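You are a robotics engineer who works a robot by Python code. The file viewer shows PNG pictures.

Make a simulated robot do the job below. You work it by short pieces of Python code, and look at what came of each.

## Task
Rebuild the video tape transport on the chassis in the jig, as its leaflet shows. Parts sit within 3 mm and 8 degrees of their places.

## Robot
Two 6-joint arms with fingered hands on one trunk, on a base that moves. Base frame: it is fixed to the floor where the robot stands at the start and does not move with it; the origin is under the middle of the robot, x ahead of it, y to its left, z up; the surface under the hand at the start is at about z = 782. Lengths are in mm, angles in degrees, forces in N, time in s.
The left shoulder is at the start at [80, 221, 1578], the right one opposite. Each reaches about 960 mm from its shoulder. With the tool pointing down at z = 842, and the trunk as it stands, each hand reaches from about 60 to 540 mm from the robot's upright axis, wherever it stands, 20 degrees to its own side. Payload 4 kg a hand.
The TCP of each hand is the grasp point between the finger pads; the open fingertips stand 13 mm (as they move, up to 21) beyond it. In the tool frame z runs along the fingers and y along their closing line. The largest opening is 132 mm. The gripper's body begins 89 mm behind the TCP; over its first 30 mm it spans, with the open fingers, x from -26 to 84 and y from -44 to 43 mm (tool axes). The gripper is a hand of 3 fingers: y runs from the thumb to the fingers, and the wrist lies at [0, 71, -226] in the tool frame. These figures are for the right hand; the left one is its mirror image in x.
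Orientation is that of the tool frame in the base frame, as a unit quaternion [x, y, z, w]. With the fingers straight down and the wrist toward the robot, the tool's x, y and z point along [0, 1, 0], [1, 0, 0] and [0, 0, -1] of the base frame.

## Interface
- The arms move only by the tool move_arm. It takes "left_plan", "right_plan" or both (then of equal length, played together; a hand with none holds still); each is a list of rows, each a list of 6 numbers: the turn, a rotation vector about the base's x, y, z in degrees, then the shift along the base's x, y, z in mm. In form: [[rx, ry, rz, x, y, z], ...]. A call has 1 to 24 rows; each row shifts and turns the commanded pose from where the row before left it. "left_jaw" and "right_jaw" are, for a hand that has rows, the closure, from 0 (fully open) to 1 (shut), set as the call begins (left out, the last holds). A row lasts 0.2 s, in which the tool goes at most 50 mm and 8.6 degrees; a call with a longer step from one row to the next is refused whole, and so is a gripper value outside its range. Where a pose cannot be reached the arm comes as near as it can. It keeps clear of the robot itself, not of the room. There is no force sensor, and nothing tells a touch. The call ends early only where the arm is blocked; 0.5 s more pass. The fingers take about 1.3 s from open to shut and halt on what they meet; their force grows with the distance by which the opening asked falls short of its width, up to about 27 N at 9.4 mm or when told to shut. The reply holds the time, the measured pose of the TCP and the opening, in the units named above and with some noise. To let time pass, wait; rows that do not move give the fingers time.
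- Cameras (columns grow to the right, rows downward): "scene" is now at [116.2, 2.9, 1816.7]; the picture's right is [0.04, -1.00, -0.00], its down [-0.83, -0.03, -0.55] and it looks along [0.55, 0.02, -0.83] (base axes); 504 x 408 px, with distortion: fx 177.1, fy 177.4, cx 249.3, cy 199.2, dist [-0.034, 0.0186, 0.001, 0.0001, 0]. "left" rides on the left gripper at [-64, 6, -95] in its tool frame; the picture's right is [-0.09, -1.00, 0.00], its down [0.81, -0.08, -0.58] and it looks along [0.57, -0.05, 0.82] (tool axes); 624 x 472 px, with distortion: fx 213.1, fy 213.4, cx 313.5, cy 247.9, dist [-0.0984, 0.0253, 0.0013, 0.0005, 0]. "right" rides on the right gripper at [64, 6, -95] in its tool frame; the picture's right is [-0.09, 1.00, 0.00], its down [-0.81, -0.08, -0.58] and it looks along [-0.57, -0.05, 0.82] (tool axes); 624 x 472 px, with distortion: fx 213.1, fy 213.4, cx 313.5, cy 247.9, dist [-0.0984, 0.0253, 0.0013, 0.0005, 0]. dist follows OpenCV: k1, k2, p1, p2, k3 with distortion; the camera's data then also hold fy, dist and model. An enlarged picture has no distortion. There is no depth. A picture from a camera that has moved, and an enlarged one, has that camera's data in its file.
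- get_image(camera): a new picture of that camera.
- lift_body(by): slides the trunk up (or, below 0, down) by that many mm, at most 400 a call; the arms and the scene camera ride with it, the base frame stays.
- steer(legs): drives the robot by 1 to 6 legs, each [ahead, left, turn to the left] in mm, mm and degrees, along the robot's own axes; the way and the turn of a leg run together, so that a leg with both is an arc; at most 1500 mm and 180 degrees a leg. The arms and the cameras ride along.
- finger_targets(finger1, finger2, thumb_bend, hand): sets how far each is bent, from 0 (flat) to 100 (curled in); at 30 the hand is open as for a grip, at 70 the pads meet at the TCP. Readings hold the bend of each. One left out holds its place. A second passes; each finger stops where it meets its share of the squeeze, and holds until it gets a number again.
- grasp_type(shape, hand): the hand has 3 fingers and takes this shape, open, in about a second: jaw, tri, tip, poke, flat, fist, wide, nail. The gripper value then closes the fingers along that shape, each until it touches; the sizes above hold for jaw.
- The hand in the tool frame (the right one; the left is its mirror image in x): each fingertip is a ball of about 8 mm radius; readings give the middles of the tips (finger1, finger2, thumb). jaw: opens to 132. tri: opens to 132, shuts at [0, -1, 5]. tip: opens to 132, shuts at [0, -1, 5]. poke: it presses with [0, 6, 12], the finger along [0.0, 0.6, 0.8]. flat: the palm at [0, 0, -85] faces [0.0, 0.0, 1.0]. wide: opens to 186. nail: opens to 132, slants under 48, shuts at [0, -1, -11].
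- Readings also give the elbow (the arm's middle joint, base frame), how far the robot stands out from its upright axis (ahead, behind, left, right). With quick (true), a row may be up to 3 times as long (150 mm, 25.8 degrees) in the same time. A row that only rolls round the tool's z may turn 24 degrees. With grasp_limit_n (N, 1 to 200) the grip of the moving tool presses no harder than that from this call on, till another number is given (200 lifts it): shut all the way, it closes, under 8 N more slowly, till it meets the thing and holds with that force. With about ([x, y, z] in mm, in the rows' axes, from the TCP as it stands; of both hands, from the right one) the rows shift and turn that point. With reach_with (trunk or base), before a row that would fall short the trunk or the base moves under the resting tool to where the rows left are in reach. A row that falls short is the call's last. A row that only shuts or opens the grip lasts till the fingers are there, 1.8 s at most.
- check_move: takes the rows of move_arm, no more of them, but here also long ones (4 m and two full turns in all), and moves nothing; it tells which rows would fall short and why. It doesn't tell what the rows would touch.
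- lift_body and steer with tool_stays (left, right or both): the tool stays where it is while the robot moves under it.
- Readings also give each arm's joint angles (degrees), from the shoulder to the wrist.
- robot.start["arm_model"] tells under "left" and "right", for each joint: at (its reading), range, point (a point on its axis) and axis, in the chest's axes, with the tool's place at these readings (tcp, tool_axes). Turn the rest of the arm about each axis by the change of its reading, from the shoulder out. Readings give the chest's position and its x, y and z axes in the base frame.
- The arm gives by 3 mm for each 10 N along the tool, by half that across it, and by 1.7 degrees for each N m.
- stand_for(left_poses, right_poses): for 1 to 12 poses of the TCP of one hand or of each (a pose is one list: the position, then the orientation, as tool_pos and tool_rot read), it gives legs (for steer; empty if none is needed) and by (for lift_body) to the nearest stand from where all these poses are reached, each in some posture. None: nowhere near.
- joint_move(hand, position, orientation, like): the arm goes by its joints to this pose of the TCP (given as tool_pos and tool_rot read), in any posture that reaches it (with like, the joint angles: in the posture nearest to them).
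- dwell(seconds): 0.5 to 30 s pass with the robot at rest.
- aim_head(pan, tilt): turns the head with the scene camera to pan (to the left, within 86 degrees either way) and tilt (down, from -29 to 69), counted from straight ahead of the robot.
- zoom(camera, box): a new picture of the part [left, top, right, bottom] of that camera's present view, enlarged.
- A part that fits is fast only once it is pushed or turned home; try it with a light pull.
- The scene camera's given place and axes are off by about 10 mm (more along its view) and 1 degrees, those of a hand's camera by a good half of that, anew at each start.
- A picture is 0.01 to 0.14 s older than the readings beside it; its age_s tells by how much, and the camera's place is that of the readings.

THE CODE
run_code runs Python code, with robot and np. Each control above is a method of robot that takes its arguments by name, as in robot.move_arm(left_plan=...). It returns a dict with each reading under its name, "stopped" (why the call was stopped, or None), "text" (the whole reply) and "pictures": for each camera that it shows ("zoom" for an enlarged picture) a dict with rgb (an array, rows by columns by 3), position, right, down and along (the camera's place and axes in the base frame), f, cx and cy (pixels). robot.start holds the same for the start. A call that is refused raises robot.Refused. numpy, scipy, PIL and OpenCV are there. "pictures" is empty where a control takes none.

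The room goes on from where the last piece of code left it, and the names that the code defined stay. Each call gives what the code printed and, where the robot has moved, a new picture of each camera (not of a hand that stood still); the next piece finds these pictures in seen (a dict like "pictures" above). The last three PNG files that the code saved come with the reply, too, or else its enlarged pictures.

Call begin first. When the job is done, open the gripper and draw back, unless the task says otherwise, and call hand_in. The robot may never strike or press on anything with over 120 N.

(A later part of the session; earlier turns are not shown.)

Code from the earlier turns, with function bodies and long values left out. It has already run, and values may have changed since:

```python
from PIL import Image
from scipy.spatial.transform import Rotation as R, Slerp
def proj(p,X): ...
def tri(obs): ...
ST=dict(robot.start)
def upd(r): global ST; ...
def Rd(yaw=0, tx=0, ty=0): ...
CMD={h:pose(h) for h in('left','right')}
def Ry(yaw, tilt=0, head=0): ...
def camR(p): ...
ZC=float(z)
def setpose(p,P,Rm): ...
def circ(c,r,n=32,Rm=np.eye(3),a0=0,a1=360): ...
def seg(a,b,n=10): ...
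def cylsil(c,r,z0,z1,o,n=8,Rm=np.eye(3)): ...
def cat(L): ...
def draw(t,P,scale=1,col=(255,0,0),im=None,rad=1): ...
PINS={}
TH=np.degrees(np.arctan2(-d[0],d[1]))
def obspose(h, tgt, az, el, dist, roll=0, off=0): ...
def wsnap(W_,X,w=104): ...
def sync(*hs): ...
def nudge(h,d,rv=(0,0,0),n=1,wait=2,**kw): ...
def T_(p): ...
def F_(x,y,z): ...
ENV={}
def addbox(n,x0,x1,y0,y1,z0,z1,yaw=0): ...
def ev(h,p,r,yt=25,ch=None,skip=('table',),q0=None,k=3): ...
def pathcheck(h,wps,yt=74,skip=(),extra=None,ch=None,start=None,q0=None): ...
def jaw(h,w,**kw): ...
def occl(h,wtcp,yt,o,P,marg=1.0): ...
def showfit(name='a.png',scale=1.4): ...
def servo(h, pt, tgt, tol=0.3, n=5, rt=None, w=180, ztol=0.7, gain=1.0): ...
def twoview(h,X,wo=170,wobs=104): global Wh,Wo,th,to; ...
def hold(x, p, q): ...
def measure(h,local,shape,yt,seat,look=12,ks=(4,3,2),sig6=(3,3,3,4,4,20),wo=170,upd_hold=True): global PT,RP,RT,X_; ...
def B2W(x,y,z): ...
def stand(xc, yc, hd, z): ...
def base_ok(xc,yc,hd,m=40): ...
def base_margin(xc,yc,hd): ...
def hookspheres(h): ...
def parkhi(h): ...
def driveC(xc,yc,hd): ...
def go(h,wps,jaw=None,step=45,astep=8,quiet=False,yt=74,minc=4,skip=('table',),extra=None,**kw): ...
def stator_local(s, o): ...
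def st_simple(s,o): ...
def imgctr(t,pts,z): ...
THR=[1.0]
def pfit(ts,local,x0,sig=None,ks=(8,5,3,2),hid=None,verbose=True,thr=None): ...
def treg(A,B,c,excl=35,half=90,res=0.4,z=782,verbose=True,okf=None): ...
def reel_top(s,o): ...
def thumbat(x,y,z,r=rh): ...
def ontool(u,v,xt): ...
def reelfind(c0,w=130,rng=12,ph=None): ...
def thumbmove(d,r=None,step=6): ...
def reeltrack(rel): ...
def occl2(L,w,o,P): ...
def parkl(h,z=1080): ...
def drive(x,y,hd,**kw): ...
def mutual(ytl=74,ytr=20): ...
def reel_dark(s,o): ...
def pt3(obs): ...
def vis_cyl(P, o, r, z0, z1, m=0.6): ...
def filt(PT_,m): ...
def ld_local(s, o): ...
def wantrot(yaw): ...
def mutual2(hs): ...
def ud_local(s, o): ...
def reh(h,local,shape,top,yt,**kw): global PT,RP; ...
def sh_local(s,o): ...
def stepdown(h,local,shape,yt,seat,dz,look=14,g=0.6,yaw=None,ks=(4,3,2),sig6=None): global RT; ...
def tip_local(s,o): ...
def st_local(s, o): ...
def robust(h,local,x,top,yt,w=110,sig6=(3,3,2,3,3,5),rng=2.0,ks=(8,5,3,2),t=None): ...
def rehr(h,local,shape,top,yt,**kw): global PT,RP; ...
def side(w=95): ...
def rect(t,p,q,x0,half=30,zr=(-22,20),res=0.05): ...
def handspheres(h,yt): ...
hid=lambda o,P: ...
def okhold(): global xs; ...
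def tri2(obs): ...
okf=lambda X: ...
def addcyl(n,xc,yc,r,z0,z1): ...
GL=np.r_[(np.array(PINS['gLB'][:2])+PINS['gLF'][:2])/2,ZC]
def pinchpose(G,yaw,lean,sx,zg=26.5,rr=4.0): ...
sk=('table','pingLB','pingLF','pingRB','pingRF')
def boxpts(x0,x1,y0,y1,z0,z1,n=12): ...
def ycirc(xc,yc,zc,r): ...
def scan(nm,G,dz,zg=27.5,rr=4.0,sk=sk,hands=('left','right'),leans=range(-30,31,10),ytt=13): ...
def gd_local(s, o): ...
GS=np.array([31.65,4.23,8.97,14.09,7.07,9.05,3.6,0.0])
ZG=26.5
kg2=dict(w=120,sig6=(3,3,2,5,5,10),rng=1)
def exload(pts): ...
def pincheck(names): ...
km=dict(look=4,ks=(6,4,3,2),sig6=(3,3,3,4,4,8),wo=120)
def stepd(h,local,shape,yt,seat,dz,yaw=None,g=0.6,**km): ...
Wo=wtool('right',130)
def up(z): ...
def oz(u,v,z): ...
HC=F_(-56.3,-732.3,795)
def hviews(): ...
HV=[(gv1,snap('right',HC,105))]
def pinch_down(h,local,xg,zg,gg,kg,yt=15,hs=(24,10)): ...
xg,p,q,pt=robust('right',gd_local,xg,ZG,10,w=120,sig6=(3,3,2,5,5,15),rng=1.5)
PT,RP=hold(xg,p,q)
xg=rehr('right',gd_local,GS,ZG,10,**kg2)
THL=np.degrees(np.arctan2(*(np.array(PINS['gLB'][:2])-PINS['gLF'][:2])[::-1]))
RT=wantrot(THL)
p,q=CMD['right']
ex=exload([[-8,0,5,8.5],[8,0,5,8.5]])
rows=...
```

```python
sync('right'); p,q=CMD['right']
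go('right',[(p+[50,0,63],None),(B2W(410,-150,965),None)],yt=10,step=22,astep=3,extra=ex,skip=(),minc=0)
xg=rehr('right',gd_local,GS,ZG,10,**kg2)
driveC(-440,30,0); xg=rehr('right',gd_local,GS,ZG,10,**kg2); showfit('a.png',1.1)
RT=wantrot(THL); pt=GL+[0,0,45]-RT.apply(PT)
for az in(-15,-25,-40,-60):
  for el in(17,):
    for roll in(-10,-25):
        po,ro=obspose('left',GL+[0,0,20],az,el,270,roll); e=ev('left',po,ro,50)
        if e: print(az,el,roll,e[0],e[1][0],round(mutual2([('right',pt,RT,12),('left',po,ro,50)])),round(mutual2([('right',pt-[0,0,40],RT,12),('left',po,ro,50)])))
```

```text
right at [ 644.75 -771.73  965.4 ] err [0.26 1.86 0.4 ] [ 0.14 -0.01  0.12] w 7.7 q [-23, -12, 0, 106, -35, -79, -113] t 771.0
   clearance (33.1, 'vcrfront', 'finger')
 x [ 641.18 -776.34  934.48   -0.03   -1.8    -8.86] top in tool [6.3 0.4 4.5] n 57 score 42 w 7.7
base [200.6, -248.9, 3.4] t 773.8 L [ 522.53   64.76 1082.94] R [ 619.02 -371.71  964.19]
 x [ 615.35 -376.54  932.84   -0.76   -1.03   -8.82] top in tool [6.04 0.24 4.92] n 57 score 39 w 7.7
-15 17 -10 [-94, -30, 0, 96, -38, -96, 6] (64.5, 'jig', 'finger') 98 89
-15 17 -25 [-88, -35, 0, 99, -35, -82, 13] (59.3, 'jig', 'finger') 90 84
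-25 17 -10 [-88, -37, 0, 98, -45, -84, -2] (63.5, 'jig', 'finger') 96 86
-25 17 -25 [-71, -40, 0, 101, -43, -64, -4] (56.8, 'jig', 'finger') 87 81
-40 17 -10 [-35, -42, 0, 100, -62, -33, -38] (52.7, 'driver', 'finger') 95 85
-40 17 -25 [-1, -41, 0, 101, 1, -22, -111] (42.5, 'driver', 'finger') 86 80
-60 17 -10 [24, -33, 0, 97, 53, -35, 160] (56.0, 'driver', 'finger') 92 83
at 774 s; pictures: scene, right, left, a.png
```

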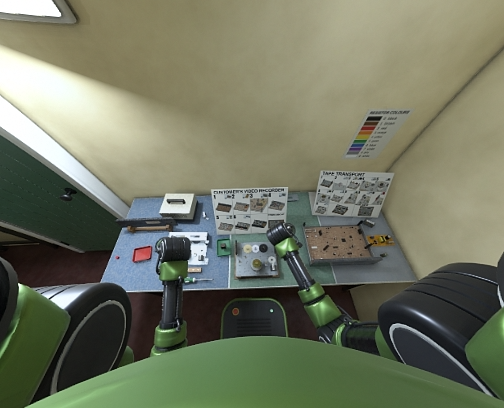

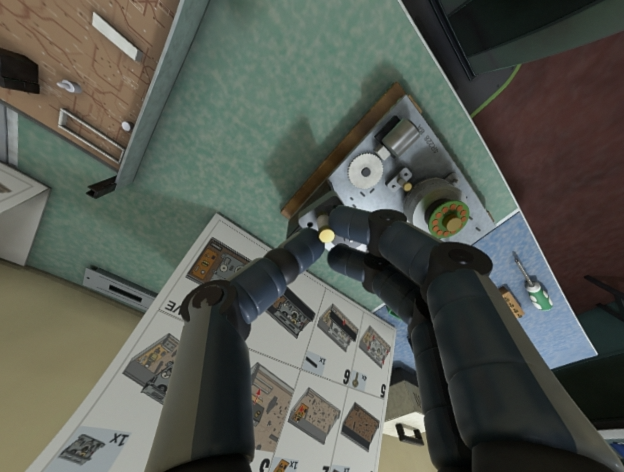

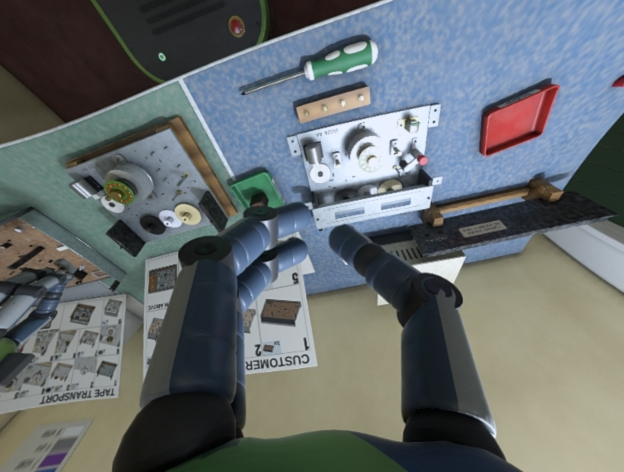

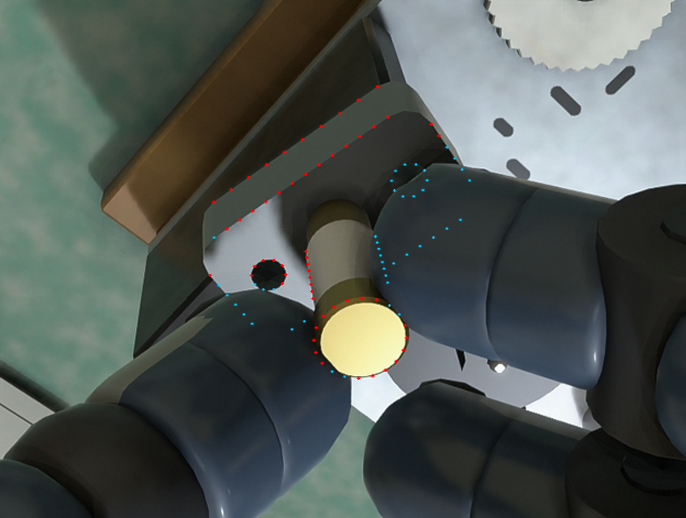

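```python
po,ro=obspose('left',GL+[0,0,20],-24,17,275,-10)
go('right',[(pt+[0,0,55],RT),(pt,RT)],yt=10,step=22,astep=3,extra=ex)
wpl=[([450,-20,1000],Ry(-115,30,-20)),(po,ro)]
print(pathcheck('left',wpl,50,('table',)),mutual2([('right',pt,RT,12),('left',np.array(wpl[0][0],float),wpl[0][1],50)]))
go('left',wpl,yt=50,jaw=1-80/132)
x=measure('right',gd_local,GS,10,GL,look=10,ks=(8,5,3,2),sig6=(3,3,3,4,4,8),wo=120); showfit('a.png',1.3)
```

```text
right at [ 553.38 -190.06  891.73] err [ 0.91  1.64 -0.23] [-0.15 -0.02  0.13] w 7.7 q [-52, -1, 0, 84, -38, -80, -92] t 776.8
   clearance (18.8, 'drum3', 'load')
[((165.3, 'other', 'finger'), 11), ((67.5, 'jig', 'finger'), 15)] 84.15418481256287
left at [ 412.16 -134.21  876.3 ] err [-1.41  1.55 -0.88] [-0.2  -0.35 -0.02] w 79.9 q [-96, -36, 0, 99, -42, -90, 4] t 779.3
   clearance (67.5, 'jig', 'finger')
marks 17 9
part-seat [ 0.17  2.71 43.94] tilt [ 0.02 -0.08] yaw 5.0 slip [-0.09  0.33 -0.46] n [53, 72] score 85 w 7.0
at 779 s; pictures: scene, right, left, a.png
```

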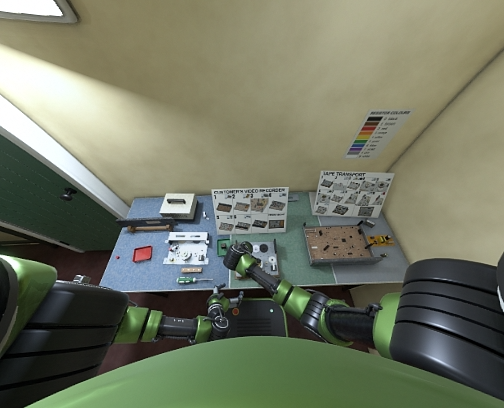

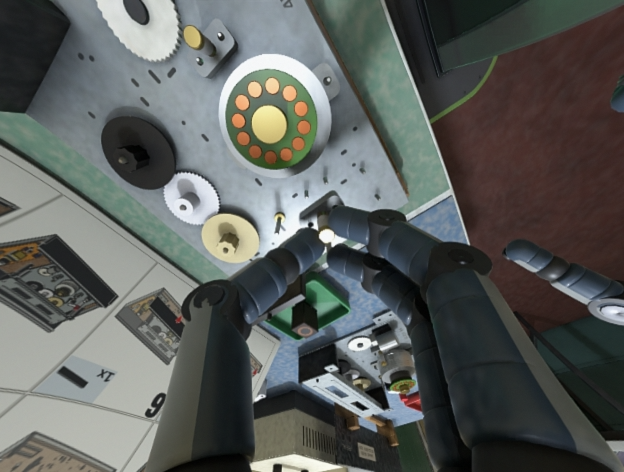

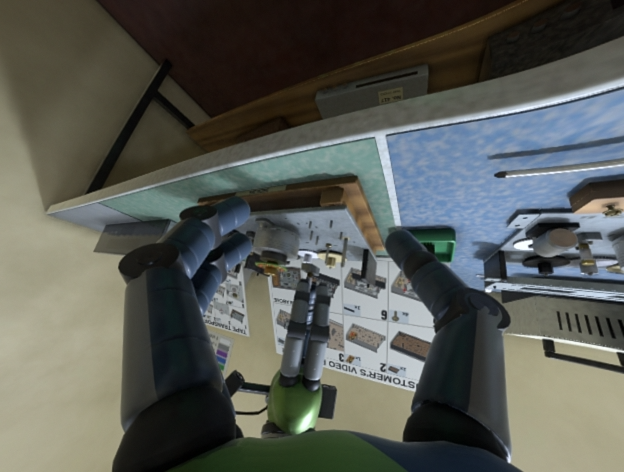

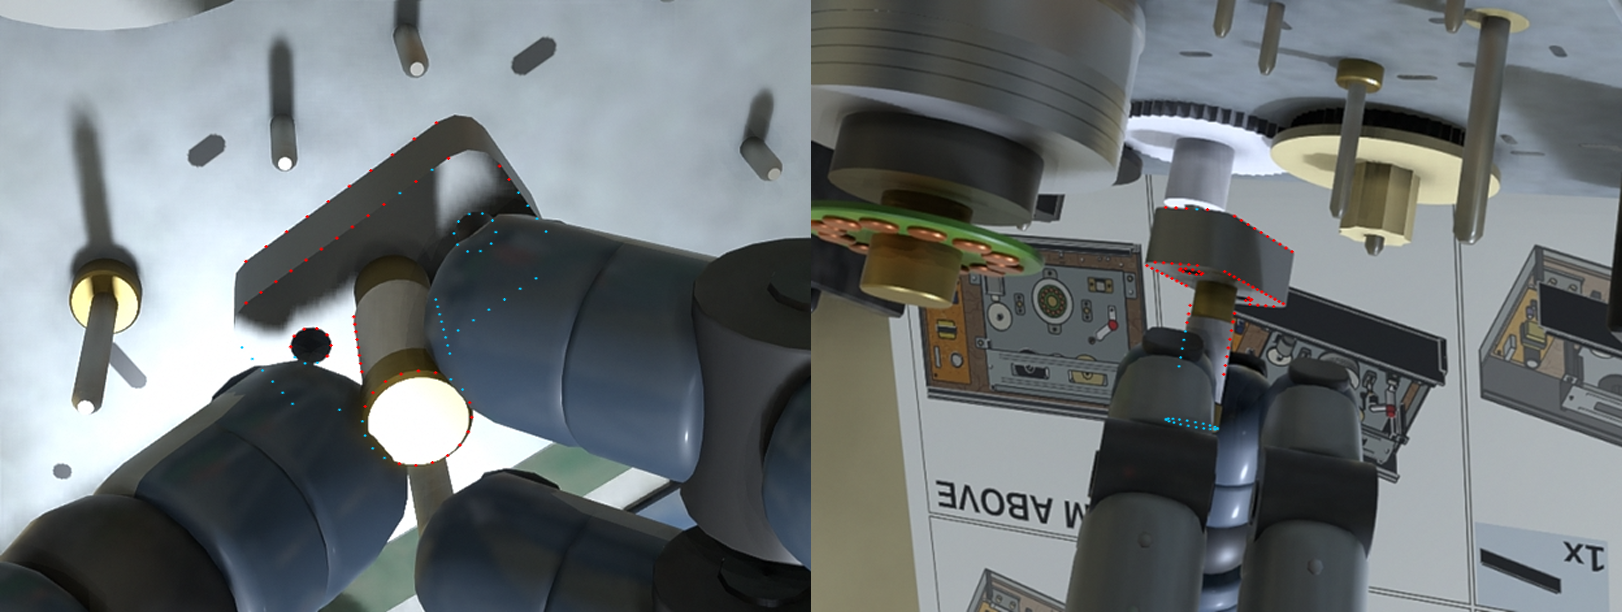

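```python
RT=wantrot(THL)
W_=servo('right',PT,GL+[0,0,27],rt=RT,tol=0.6,ztol=1,gain=0.7,n=2)
x=measure('right',gd_local,GS,10,GL,**km); RT=wantrot(THL); pincheck(['gLB','gLF'])
W_=servo('right',PT,GL+[0,0,15.5],rt=RT,tol=0.4,ztol=1,gain=0.6,n=4)
x=measure('right',gd_local,GS,10,GL,**km); showfit('a.png',1.3); pincheck(['gLB','gLF'])
```

```text
servo err [ -0.17  -2.71 -16.95] rot [-0.01  0.08 -1.  ] marks 17
 servo err [ 0.38  1.1  -0.03] rot [ 0.22 -0.18 -0.06] marks 14
 servo err [-0.71 -0.23 -0.69] rot [-0.22  0.21 -0.04] marks 14
marks 15 9
part-seat [ 1.26  0.52 27.91] tilt [ 0.7  -1.83] yaw 4.7 slip [0.56 0.3  0.23] n [49, 72] score 82 w 7.1
hand gLB [ 0.02 -0.02] n14 | hand gLF [-0.   -0.16] n16 | obs gLB [0.07 0.13] n16 | obs gLF [0.07 0.11] n16
 servo err [ -1.26  -0.53 -12.42] rot [-0.69  1.83 -0.67] marks 14
 servo err [0.91 0.31 0.05] rot [-0.05 -0.17  0.27] marks 13
 servo err [1.   0.02 0.14] rot [-0.06  0.04 -0.2 ] marks 13
 servo err [ 0.01 -0.52 -0.13] rot [-0.04 -0.   -0.14] marks 13
 servo err [ 0.11 -0.4   0.46] rot [-0.04 -0.   -0.15] marks 13
marks 14 7
part-seat [-0.05  0.39 15.07] tilt [ 0.03 -0.14] yaw 4.1 slip [ 0.04 -0.02  0.06] n [53, 69] score 85 w 7.1
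hand gLB [ 0.25 -0.2 ] n3 | hand gLF [-0.27  0.09] n8 | obs gLB [0.07 0.07] n15 | obs gLF [0.04 0.1 ] n16
at 785 s; pictures: scene, right, a.png
```

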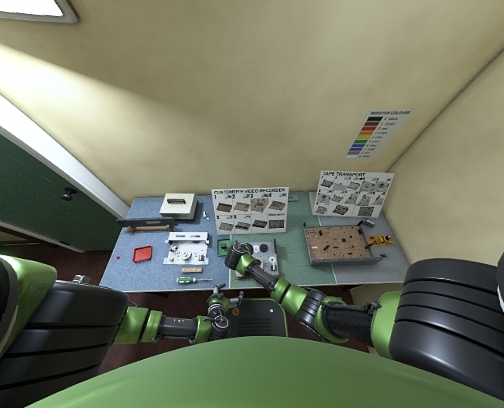

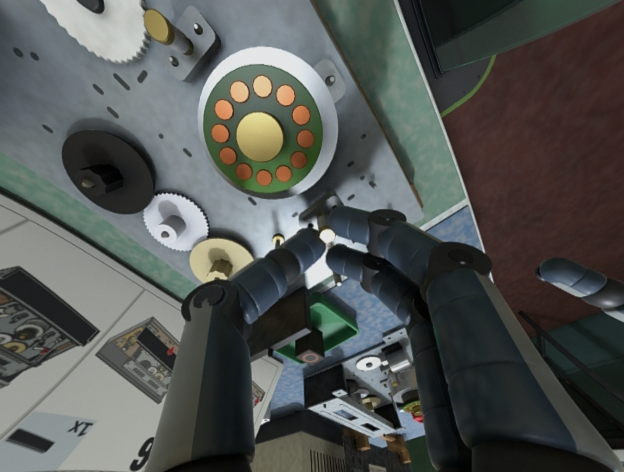

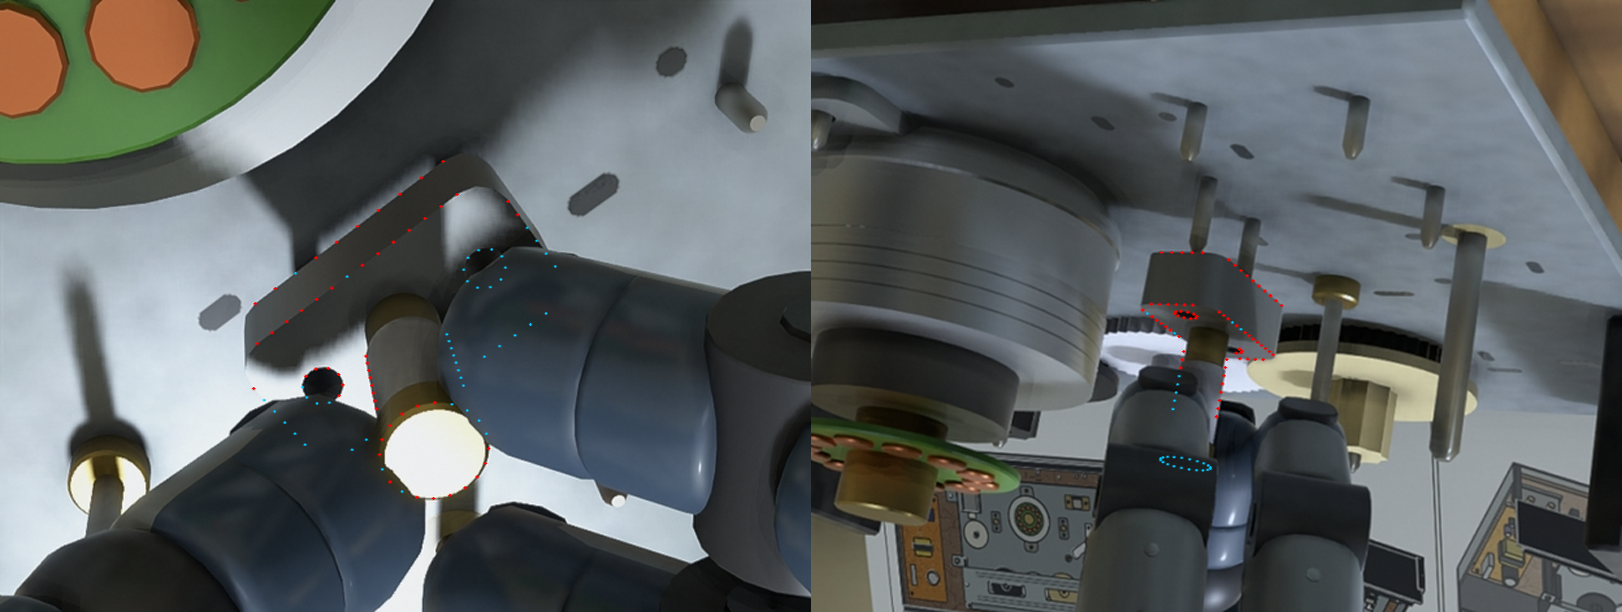

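```python
for dz in (3.5,4,4):
    z0=X_[2]; x=stepd('right',gd_local,GS,10,GL,dz,THL,**km)
    if z0-x[2]<dz-1.6 or np.abs(x[3:5]).max()>3.5: print('check'); break
showfit('a.png',1.3)
```

```text
marks 13 8
part-seat [-0.38 -0.59 11.92] tilt [ 0.42 -0.05] yaw 4.2 slip [-0.03  0.21 -0.01] n [53, 68] score 79 w 7.1
marks 12 4
part-seat [ 0.55 -0.33  8.47] tilt [0.31 0.66] yaw 4.1 slip [-0.35 -0.03 -0.04] n [52, 70] score 77 w 7.1
marks 10 6
part-seat [0.41 0.01 4.17] tilt [0.07 0.12] yaw 4.2 slip [ 0.42 -0.08 -0.09] n [49, 69] score 68 w 7.1
at 788 s; pictures: scene, right, a.png
```

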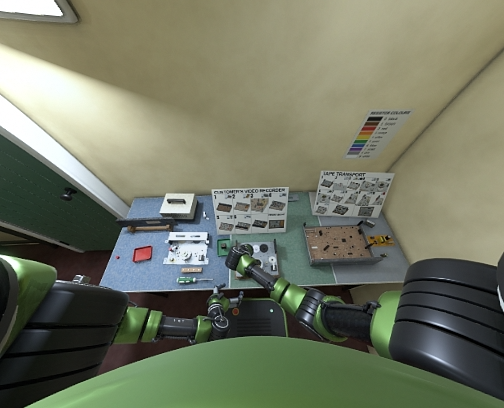

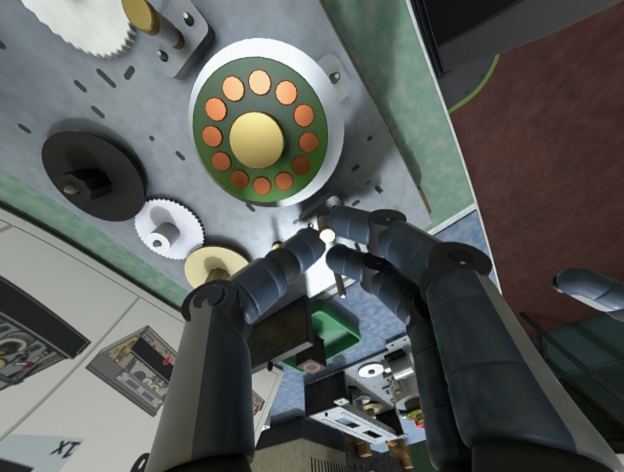

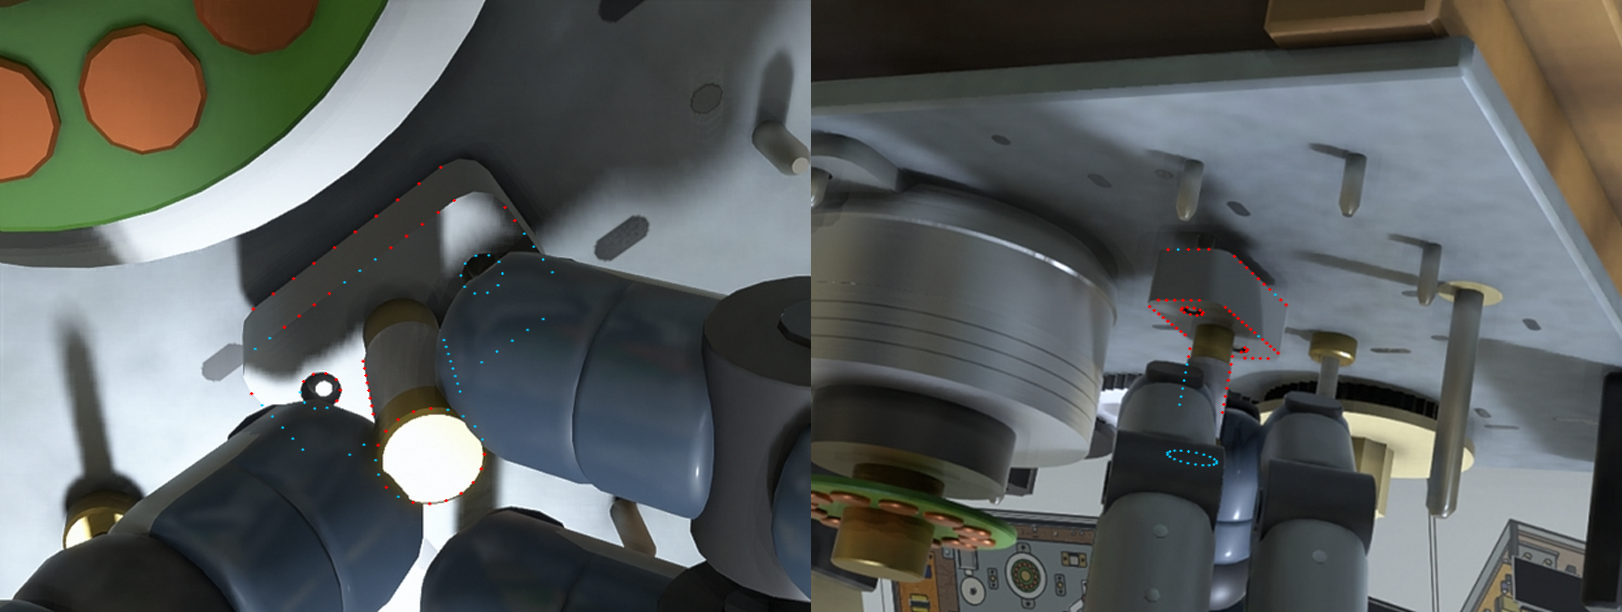

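```python
nudge('right',np.array([0,0,-3.0]),n=2)
jaw('right',13)
nudge('right',np.array([0,0,18.]),n=3); nudge('right',np.array([0,0,30.]),n=2)
p,q=twoview('right',GL+[0,0,14],110,90)
x=pfit([th,to],gd_local,np.r_[GL,0,0,THL,GS],[3,3,3,4,4,10]+[.001]*8,(6,4,3,2),lambda o,P:occl('right',Wh['wtcp'],14,o,P,0),False); print(x[:3]-GL,x[3:6]); XGL=x.copy(); showfit('a.png',1.3)
addbox('gL',-101,-72.6,45.3,59.7,ZC,ZC+13); addbox('gLroll',-91,-82.5,48.2,56.8,ZC,ZC+32)
# left wall peg from both cameras
k1_=wsnap(Wo,F_(4,109,864),40); k2_=wsnap(Wh,F_(4,109,864),70)
P=boxpts(-32,40,105,113,ZC,860,25); P2=boxpts(1.5,6.5,107,111,860,870,5)
Image.fromarray(np.hstack([draw(k1_,np.vstack([P,P2]),1.2),draw(k2_,np.vstack([P,P2]),1.2)])).save('b.png')
```

```text
ask 13 w 13.2 [[12.4, 14.0, 4.7], [-12.0, 12.9, 4.9], [-0.6, -15.1, 4.3]]
marks 16 9
[0.31 0.06 0.01] [0.01 0.06 1.82]
at 792 s; pictures: scene, right, a.png, b.png
```

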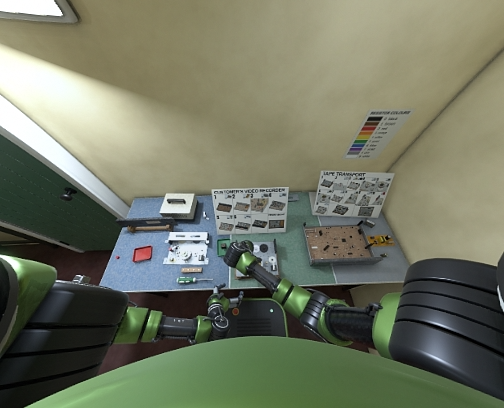

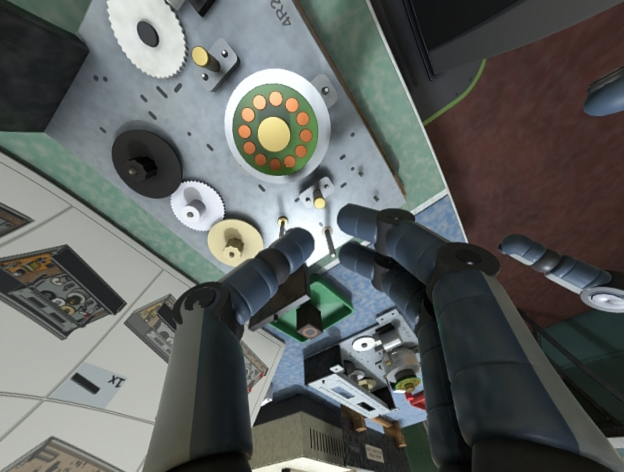

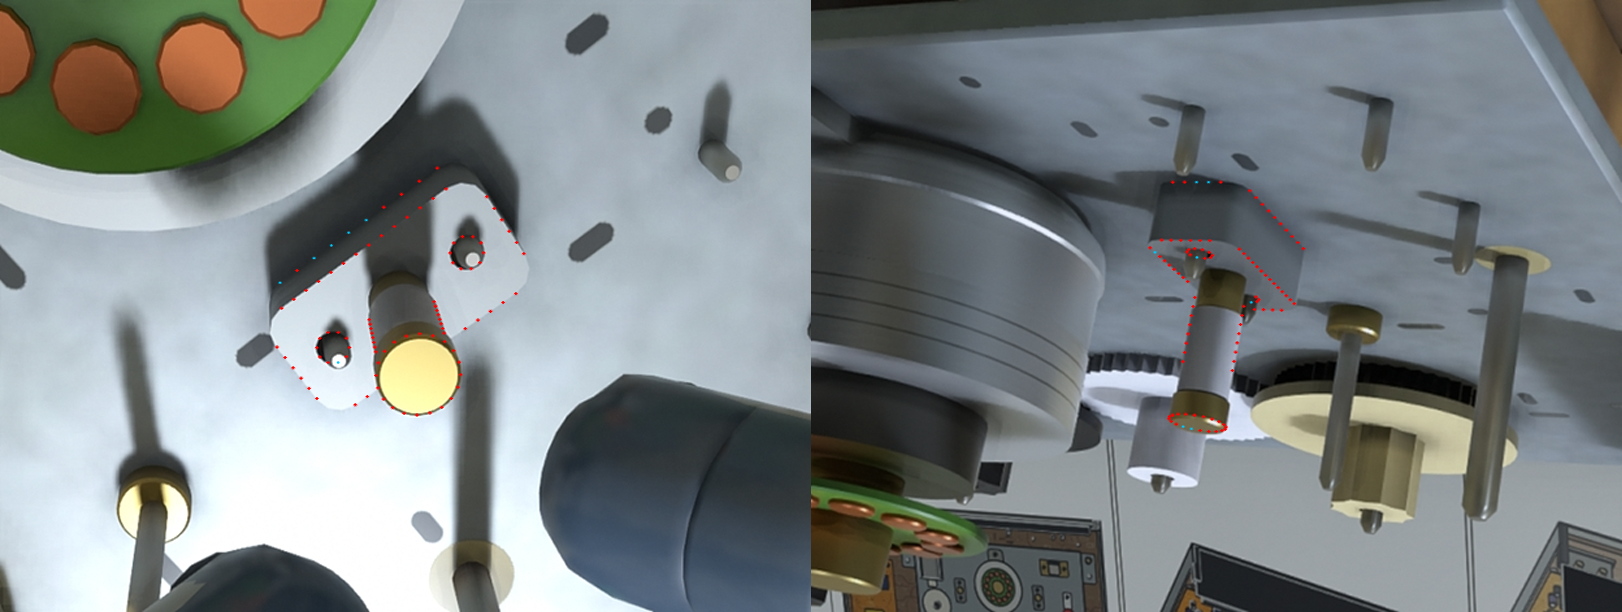

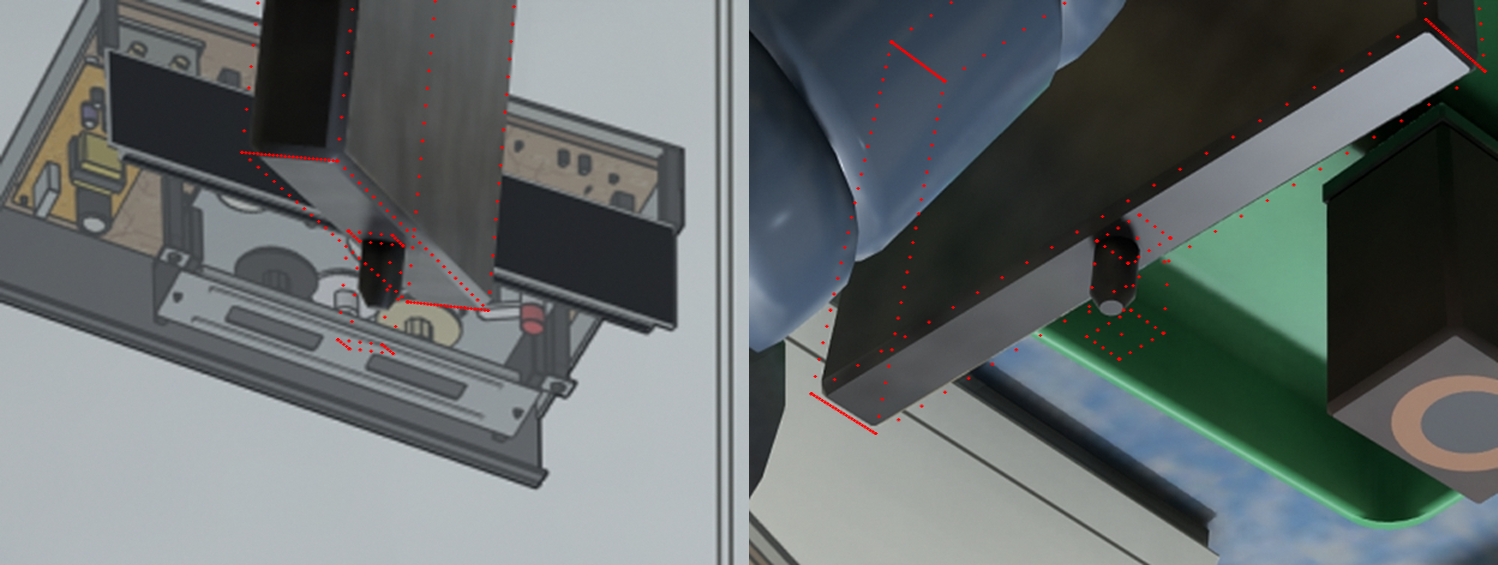

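```python
tp=tri([(k1_,376/1.2,305/1.2),(k2_,(1111-749)/1.2,308/1.2)]); print(T_(tp[0]),tp[1])
def peg_local(s,o): # s = r, tip r, height
    return cat([circ([0,0,s[2]],s[1],12)]+cylsil([0,0,0],s[0],1.8,4.3,o,6))
xp=pfit([k1_,k2_],peg_local,np.r_[tp[0][:2],860,0,0,0,2,1,tp[0][2]-860],[2,2,.001,.001,.001,.001,1,1,2],(5,3,2)); print(T_(xp[:3])); PEGL=xp.copy()
def wall_local(s,o): # half length, half width
    return cat([seg([-33,k*s[1],0],[33,k*s[1],0],20) for k in(1,-1)]+[seg([k*s[0],-2,0],[k*s[0],2,0],5) for k in(1,-1)])
xw=pfit([k1_,k2_],wall_local,np.r_[F_(4.5,109,859.8),0,0,TH,35,3.2],[2,2,2,.001,.001,.001,2,2],(6,4,3,2)); print(T_(xw[:3]),xw[2]-ZC); showfit('a.png',1.1)
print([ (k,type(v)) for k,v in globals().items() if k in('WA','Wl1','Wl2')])
```

```text
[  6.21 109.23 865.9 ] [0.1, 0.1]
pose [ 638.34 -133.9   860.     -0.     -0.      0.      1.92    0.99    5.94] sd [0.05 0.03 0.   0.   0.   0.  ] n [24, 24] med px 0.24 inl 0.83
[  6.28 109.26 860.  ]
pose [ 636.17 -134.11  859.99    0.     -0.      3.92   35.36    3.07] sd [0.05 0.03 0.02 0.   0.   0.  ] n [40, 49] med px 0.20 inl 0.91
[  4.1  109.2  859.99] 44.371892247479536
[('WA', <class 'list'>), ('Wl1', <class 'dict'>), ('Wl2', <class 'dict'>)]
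at 792 s; pictures: a.png
```

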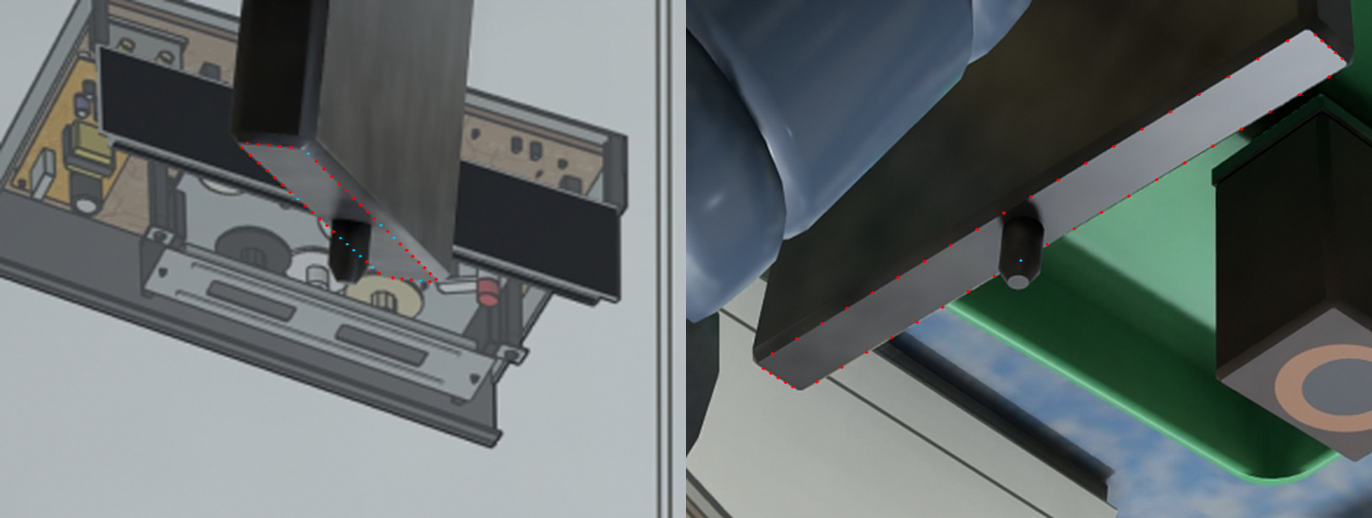

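```python
sync()
go('left',[wpl[0],parkl('left')],yt=50)
go('right',[(CMD['right'][0]+[0,0,60],None),([560,-400,1040],Rd(130)),parkl('right')],yt=14)
okf=lambda X:(lambda c:(c[0]<-8 and c[0]>-195 and c[1]<-670 and c[1]>-842 and np.hypot(c[0]+56,c[1]+732)>34 and np.hypot(c[0]+142,c[1]+712)>28))(T_(X))
HR=[]
for i in (0,2):
    r_=treg(HV[1][0],HV[i][0],HC,excl=-8,half=90,okf=okf)
    HR.append(None if r_ is None else setpose(HV[i][1],r_['position'],camR(r_)@camR(HV[i][0]).T@camR(HV[i][1])))
hv=[HR[0] or HV[0][1],HV[1][1],HR[1] or HV[2][1]]
def crop(t,X,half=110,s=4):
    u,v=proj(t,np.array([X]))[0]; u0,v0=int(max(0,u-half)),int(max(0,v-half)); im=t['rgb'][v0:v0+2*half,u0:u0+2*half]
    im=np.clip(255*(im/255.)**0.75,0,255).astype(np.uint8)
    return np.array(Image.fromarray(im).resize((im.shape[1]*s,im.shape[0]*s),Image.BICUBIC)),(u0,v0)
A_,o0=crop(hv[0],HC,100,4); B_,o1=crop(hv[1],HC,100,4); C_,o2=crop(hv[2],HC,135,3); print(o0,o1,o2)
Image.fromarray(np.hstack([A_,B_])).save('a.png'); Image.fromarray(C_).save('b.png')
```

```text
left at [ 523.81   69.52 1079.76] err [ 1.61 -1.42 -0.24] [0.05 0.05 0.11] w 79.9 q [3, -27, 0, 136, -36, -82, -113] t 794.9
   clearance (71.2, 'driver', 'finger')
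right at [ 558.68 -525.64 1078.6 ] err [ 0.89  2.27 -1.4 ] [-0.16 -0.08 -0.33] w 12.5 q [3, -28, 0, 136, -36, -82, -113] t 798.2
   clearance (40.1, 'stat2', 'finger')
treg 28 [ 0.76  0.9   0.48 -0.02  0.02 -0.08] med 0.152
treg 38 [-0.14  0.95 -0.52 -0.01 -0.02 -0.07] med 0.08
(216, 142) (218, 143) (180, 100)
at 798 s; pictures: scene, right, left, a.png, b.png
```

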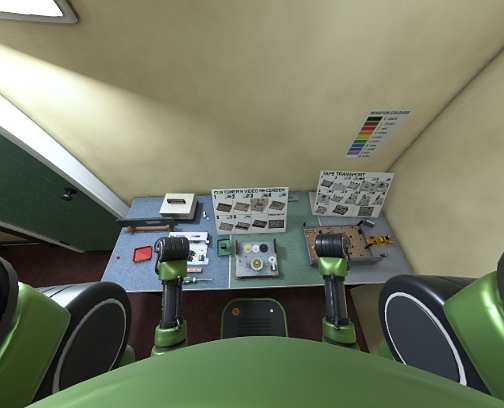

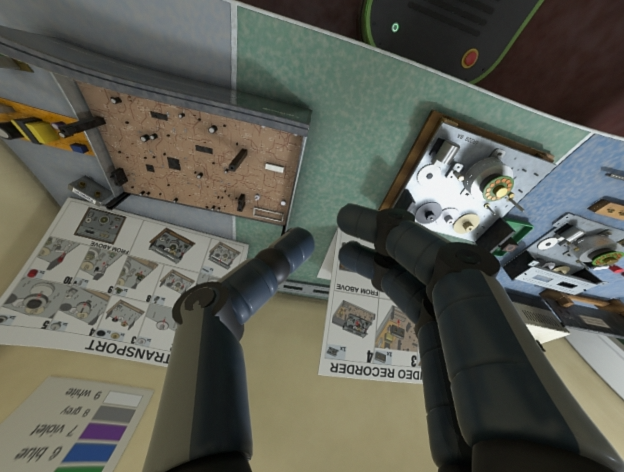

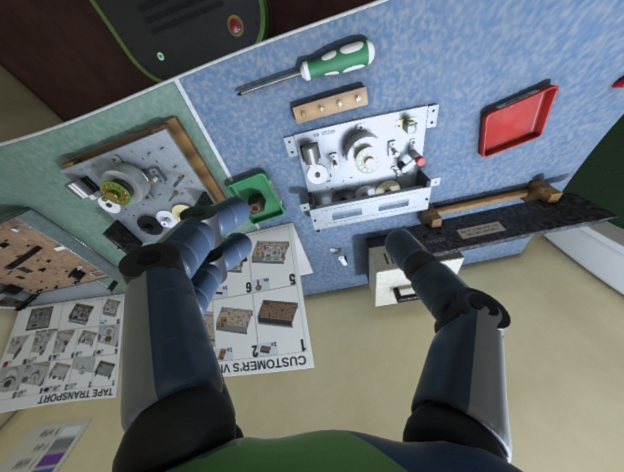

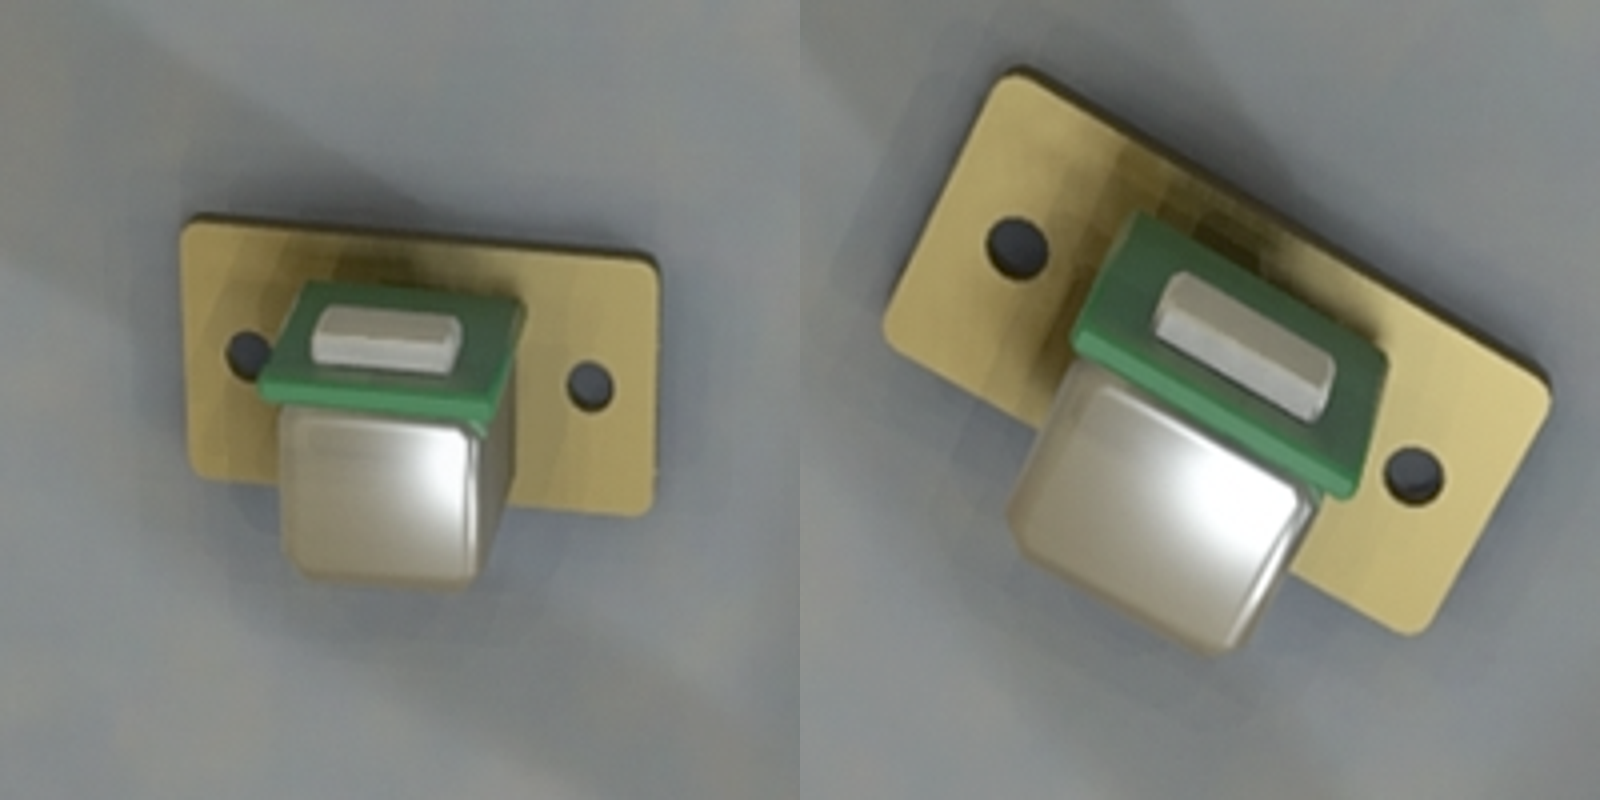

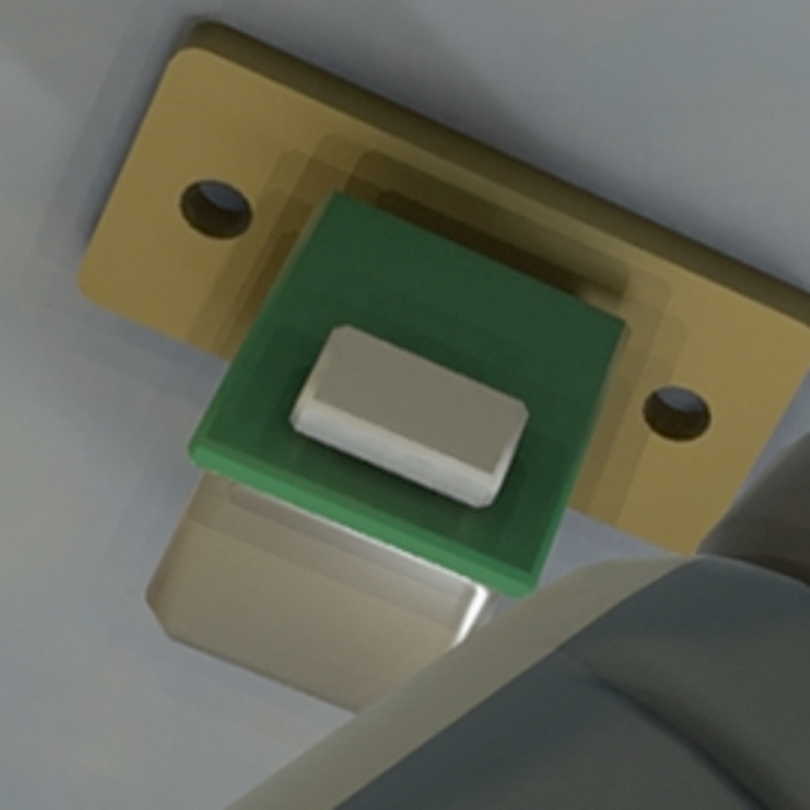

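```python
def px(i,u,v): return (hv[i],[o0,o1,o2][i][0]+(u-(800 if i==1 else 0))/[4,4,3][i]-0.4,[o0,o1,o2][i][1]+v/[4,4,3][i]-0.4)
hA=tri([px(0,249,356),px(1,1017,248),px(2,216,210)]); hB=tri([px(0,590,387),px(1,1414,477),px(2,677,413)]); print(hA,hB,np.linalg.norm(hA[0]-hB[0]))
c0=(hA[0]+hB[0])/2; c0[2]=782; yw=np.degrees(np.arctan2(*(hB[0]-hA[0])[1::-1]))-90; Rh=R.from_euler('z',yw,degrees=True); print(yw)
L=lambda X:Rh.inv().apply(X-c0)
for nm,o in(('gTL',[px(0,262,388),px(1,1074,340),px(2,190,450)]),('gTR',[px(0,492,408),px(1,1352,488),px(2,533,578)]),('gBL',[px(0,305,283),px(1,1140,213),px(2,335,192)]),('gBR',[px(0,525,303),px(1,1388,355),px(2,627,322)]),
  ('blkRL',[px(0,295,572),px(1,1014,535),px(2,156,620)]),('blkRR',[px(0,472,585),px(1,1228,652)]),('conTL',[px(0,312,340),px(1,1156,315),px(2,300,405)]),('conBR',[px(0,458,318),px(1,1334,360),px(2,525,405)]),('baseFL',[px(0,183,228),px(1,1003,76),px(2,180,50)]),('baseRL',[px(0,193,472),px(1,886,335),px(2,82,292)])):
    X,e=tri(o); print(nm,L(X),e)
```

```text
(array([ 637.26, -990.21,  785.15]), [0.05, 0.06, 0.03]) (array([ 631.16, -964.71,  784.83]), [0.01, 0.01, 0.01]) 26.218443963340285
13.441899013433911
gTL [-5.69 -8.37 28.72] [0.28, 0.2, 0.11]
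gTR [-5.71  8.25 27.57] [0.05, 0.04, 0.04]
gBL [-6.55 -8.08  6.4 ] [0.12, 0.09, 0.05]
gBR [-6.44  8.18  5.76] [0.17, 0.18, 0.1]
blkRL [ 7.08 -6.48 26.42] [0.2, 0.21, 0.02]
blkRR [ 6.92  6.7  26.27] [0.18, 0.18]
conTL [-8.22 -5.04 25.59] [0.24, 0.25, 0.08]
conBR [-8.89  4.69 19.27] [0.13, 0.05, 0.1]
baseFL [ -8.44 -17.94   3.12] [0.17, 0.12, 0.06]
baseRL [  8.63 -17.56   3.3 ] [0.14, 0.01, 0.14]
at 798 s; pictures: none, as the robot has not moved
```

```python
def vis_box(P,o,lo,hi,m=0.4):
    s=np.linspace(0.006,0.45,80)[None,:,None]; Q=P[:,None]+(o-P)[:,None]*s
    return ~((Q>np.array(lo)-m)&(Q<np.array(hi)+m)).all(2).any(1)
def ah_local(s,o):
    # s = base top, base hx, base hy, board front x, board hy, board top, board bottom, block rear x, block hy, block top, base bottom
    def E_(s):
        B=[circ([0,k*13.1,s[0]],1.85,12) for k in(1,-1)]+[seg([k*s[1],-15,s[0]],[k*s[1],15,s[0]],16) for k in(1,-1)]+[seg([-6.3,k*s[2],s[0]],[6.3,k*s[2],s[0]],8) for k in(1,-1)]
        if abs(o[0])>0.45*o[2]+9: B.append(seg([np.sign(o[0])*s[1],-15,s[10]],[np.sign(o[0])*s[1],15,s[10]],12))
        if abs(o[1])>0.45*o[2]+18: B.append(seg([-6.3,np.sign(o[1])*s[2],s[10]],[6.3,np.sign(o[1])*s[2],s[10]],6))
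        return cat(B)
    B=filt(E_(s),vis_box(E_([3,9,18.2,0,0,0,0,0,0,0,0])[0],o,[-7,-8.1,3.6],[7.5,8.1,28]))
    G=[seg([s[3]+1.6,-6.5,s[5]],[s[3]+1.6,6.5,s[5]],10)]
    if o[0]<-25:
        G+=[seg([s[3],-6.5,s[6]],[s[3],6.5,s[6]],10)]+[seg([s[3]+(1.5 if k*o[1]>12 else 0),k*s[4],8],[s[3]+(1.5 if k*o[1]>12 else 0),k*s[4],26],10) for k in(1,-1)]
    G+=[seg([s[7],-5,s[9]],[s[7],5,s[9]],8)]
    return cat([B]+G)
THR[0]=1.5
x0=np.r_[c0[:2],782,0,0,yw,3,9,18.2,-6.6,8.1,28,6,7.3,7,26.5,0]
xa=pfit(hv,ah_local,x0,[2,2,.001,.001,.001,3,1,1,1,1,1,1,1,1,.001,1,1],(4,3,2)); showfit('a.png',1.2); AS=xa[6:].copy(); XA=xa.copy()
HSEAT=np.r_[(np.array(PINS['headL'][:2])+PINS['headR'][:2])/2,ZC]; THH=np.degrees(np.arctan2(*(np.array(PINS['headL'][:2])-PINS['headR'][:2])[::-1]))-90; print(T_(HSEAT),THH)
ga=np.array([0,0.9,4.6])
for st in[(-440,-380,0,1578),(-440,-350,0,1578),(-400,-400,0,1578)]:
    r=Rd(90+xa[5]); p=xa[:3]+[0,0,21.5]-r.apply(ga); print(st,ev('right',p,r,22,stand(*st),skip=('table','head')),ev('right',p+[0,0,150],r,22,stand(*st),skip=('table','head'),k=1))
r=Rd(90+THH); print(ev('right',HSEAT+[0,0,21.5]-r.apply(ga),r,20,stand(-440,30,0,1578),skip=('table','pinheadL','pinheadR')),ev('right',HSEAT+[0,0,90]-r.apply(ga),r,20,stand(-440,30,0,1578),k=1))
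```

```text
pose [ 634.22 -977.49  782.      0.      0.     13.88    3.      9.1    18.13   -6.45    8.52   28.44    5.82    6.27    7.     28.18    0.03] sd [0.06 0.03 0.   0.   0.   0.11] n [104, 110, 120] med px 0.15 inl 0.92
[-123.21   76.68  815.62] 4.0173667701492235
(-440, -380, 0, 1578) ([12, -6, 0, 73, -44, -59, -91], [(19.1, 'vcrfront', 'finger'), (21.4, 'vcr', 'finger'), (36.7, 'pboard', 'finger')]) ([12, -13, 0, 105, -37, -78, -109], [(76.7, 'vcrfront', 'finger')])
(-440, -350, 0, 1578) ([17, -5, 0, 72, -44, -55, -95], [(19.1, 'vcrfront', 'finger'), (21.4, 'vcr', 'finger'), (36.7, 'pboard', 'finger')]) ([17, -11, 0, 104, -36, -75, -114], [(76.7, 'vcrfront', 'finger')])
(-400, -400, 0, 1578) ([9, -12, 0, 79, -44, -60, -89], [(19.1, 'vcrfront', 'finger'), (21.4, 'vcr', 'finger'), (36.7, 'pboard', 'finger')]) ([9, -19, 0, 111, -38, -79, -106], [(76.7, 'vcrfront', 'finger')])
([-55, 10, 0, 61, -22, -104, -34], [(6.5, 'stat4', 'finger'), (6.5, 'stat5', 'finger'), (9.1, 'drum4', 'finger')]) None
at 798 s; pictures: a.png
```

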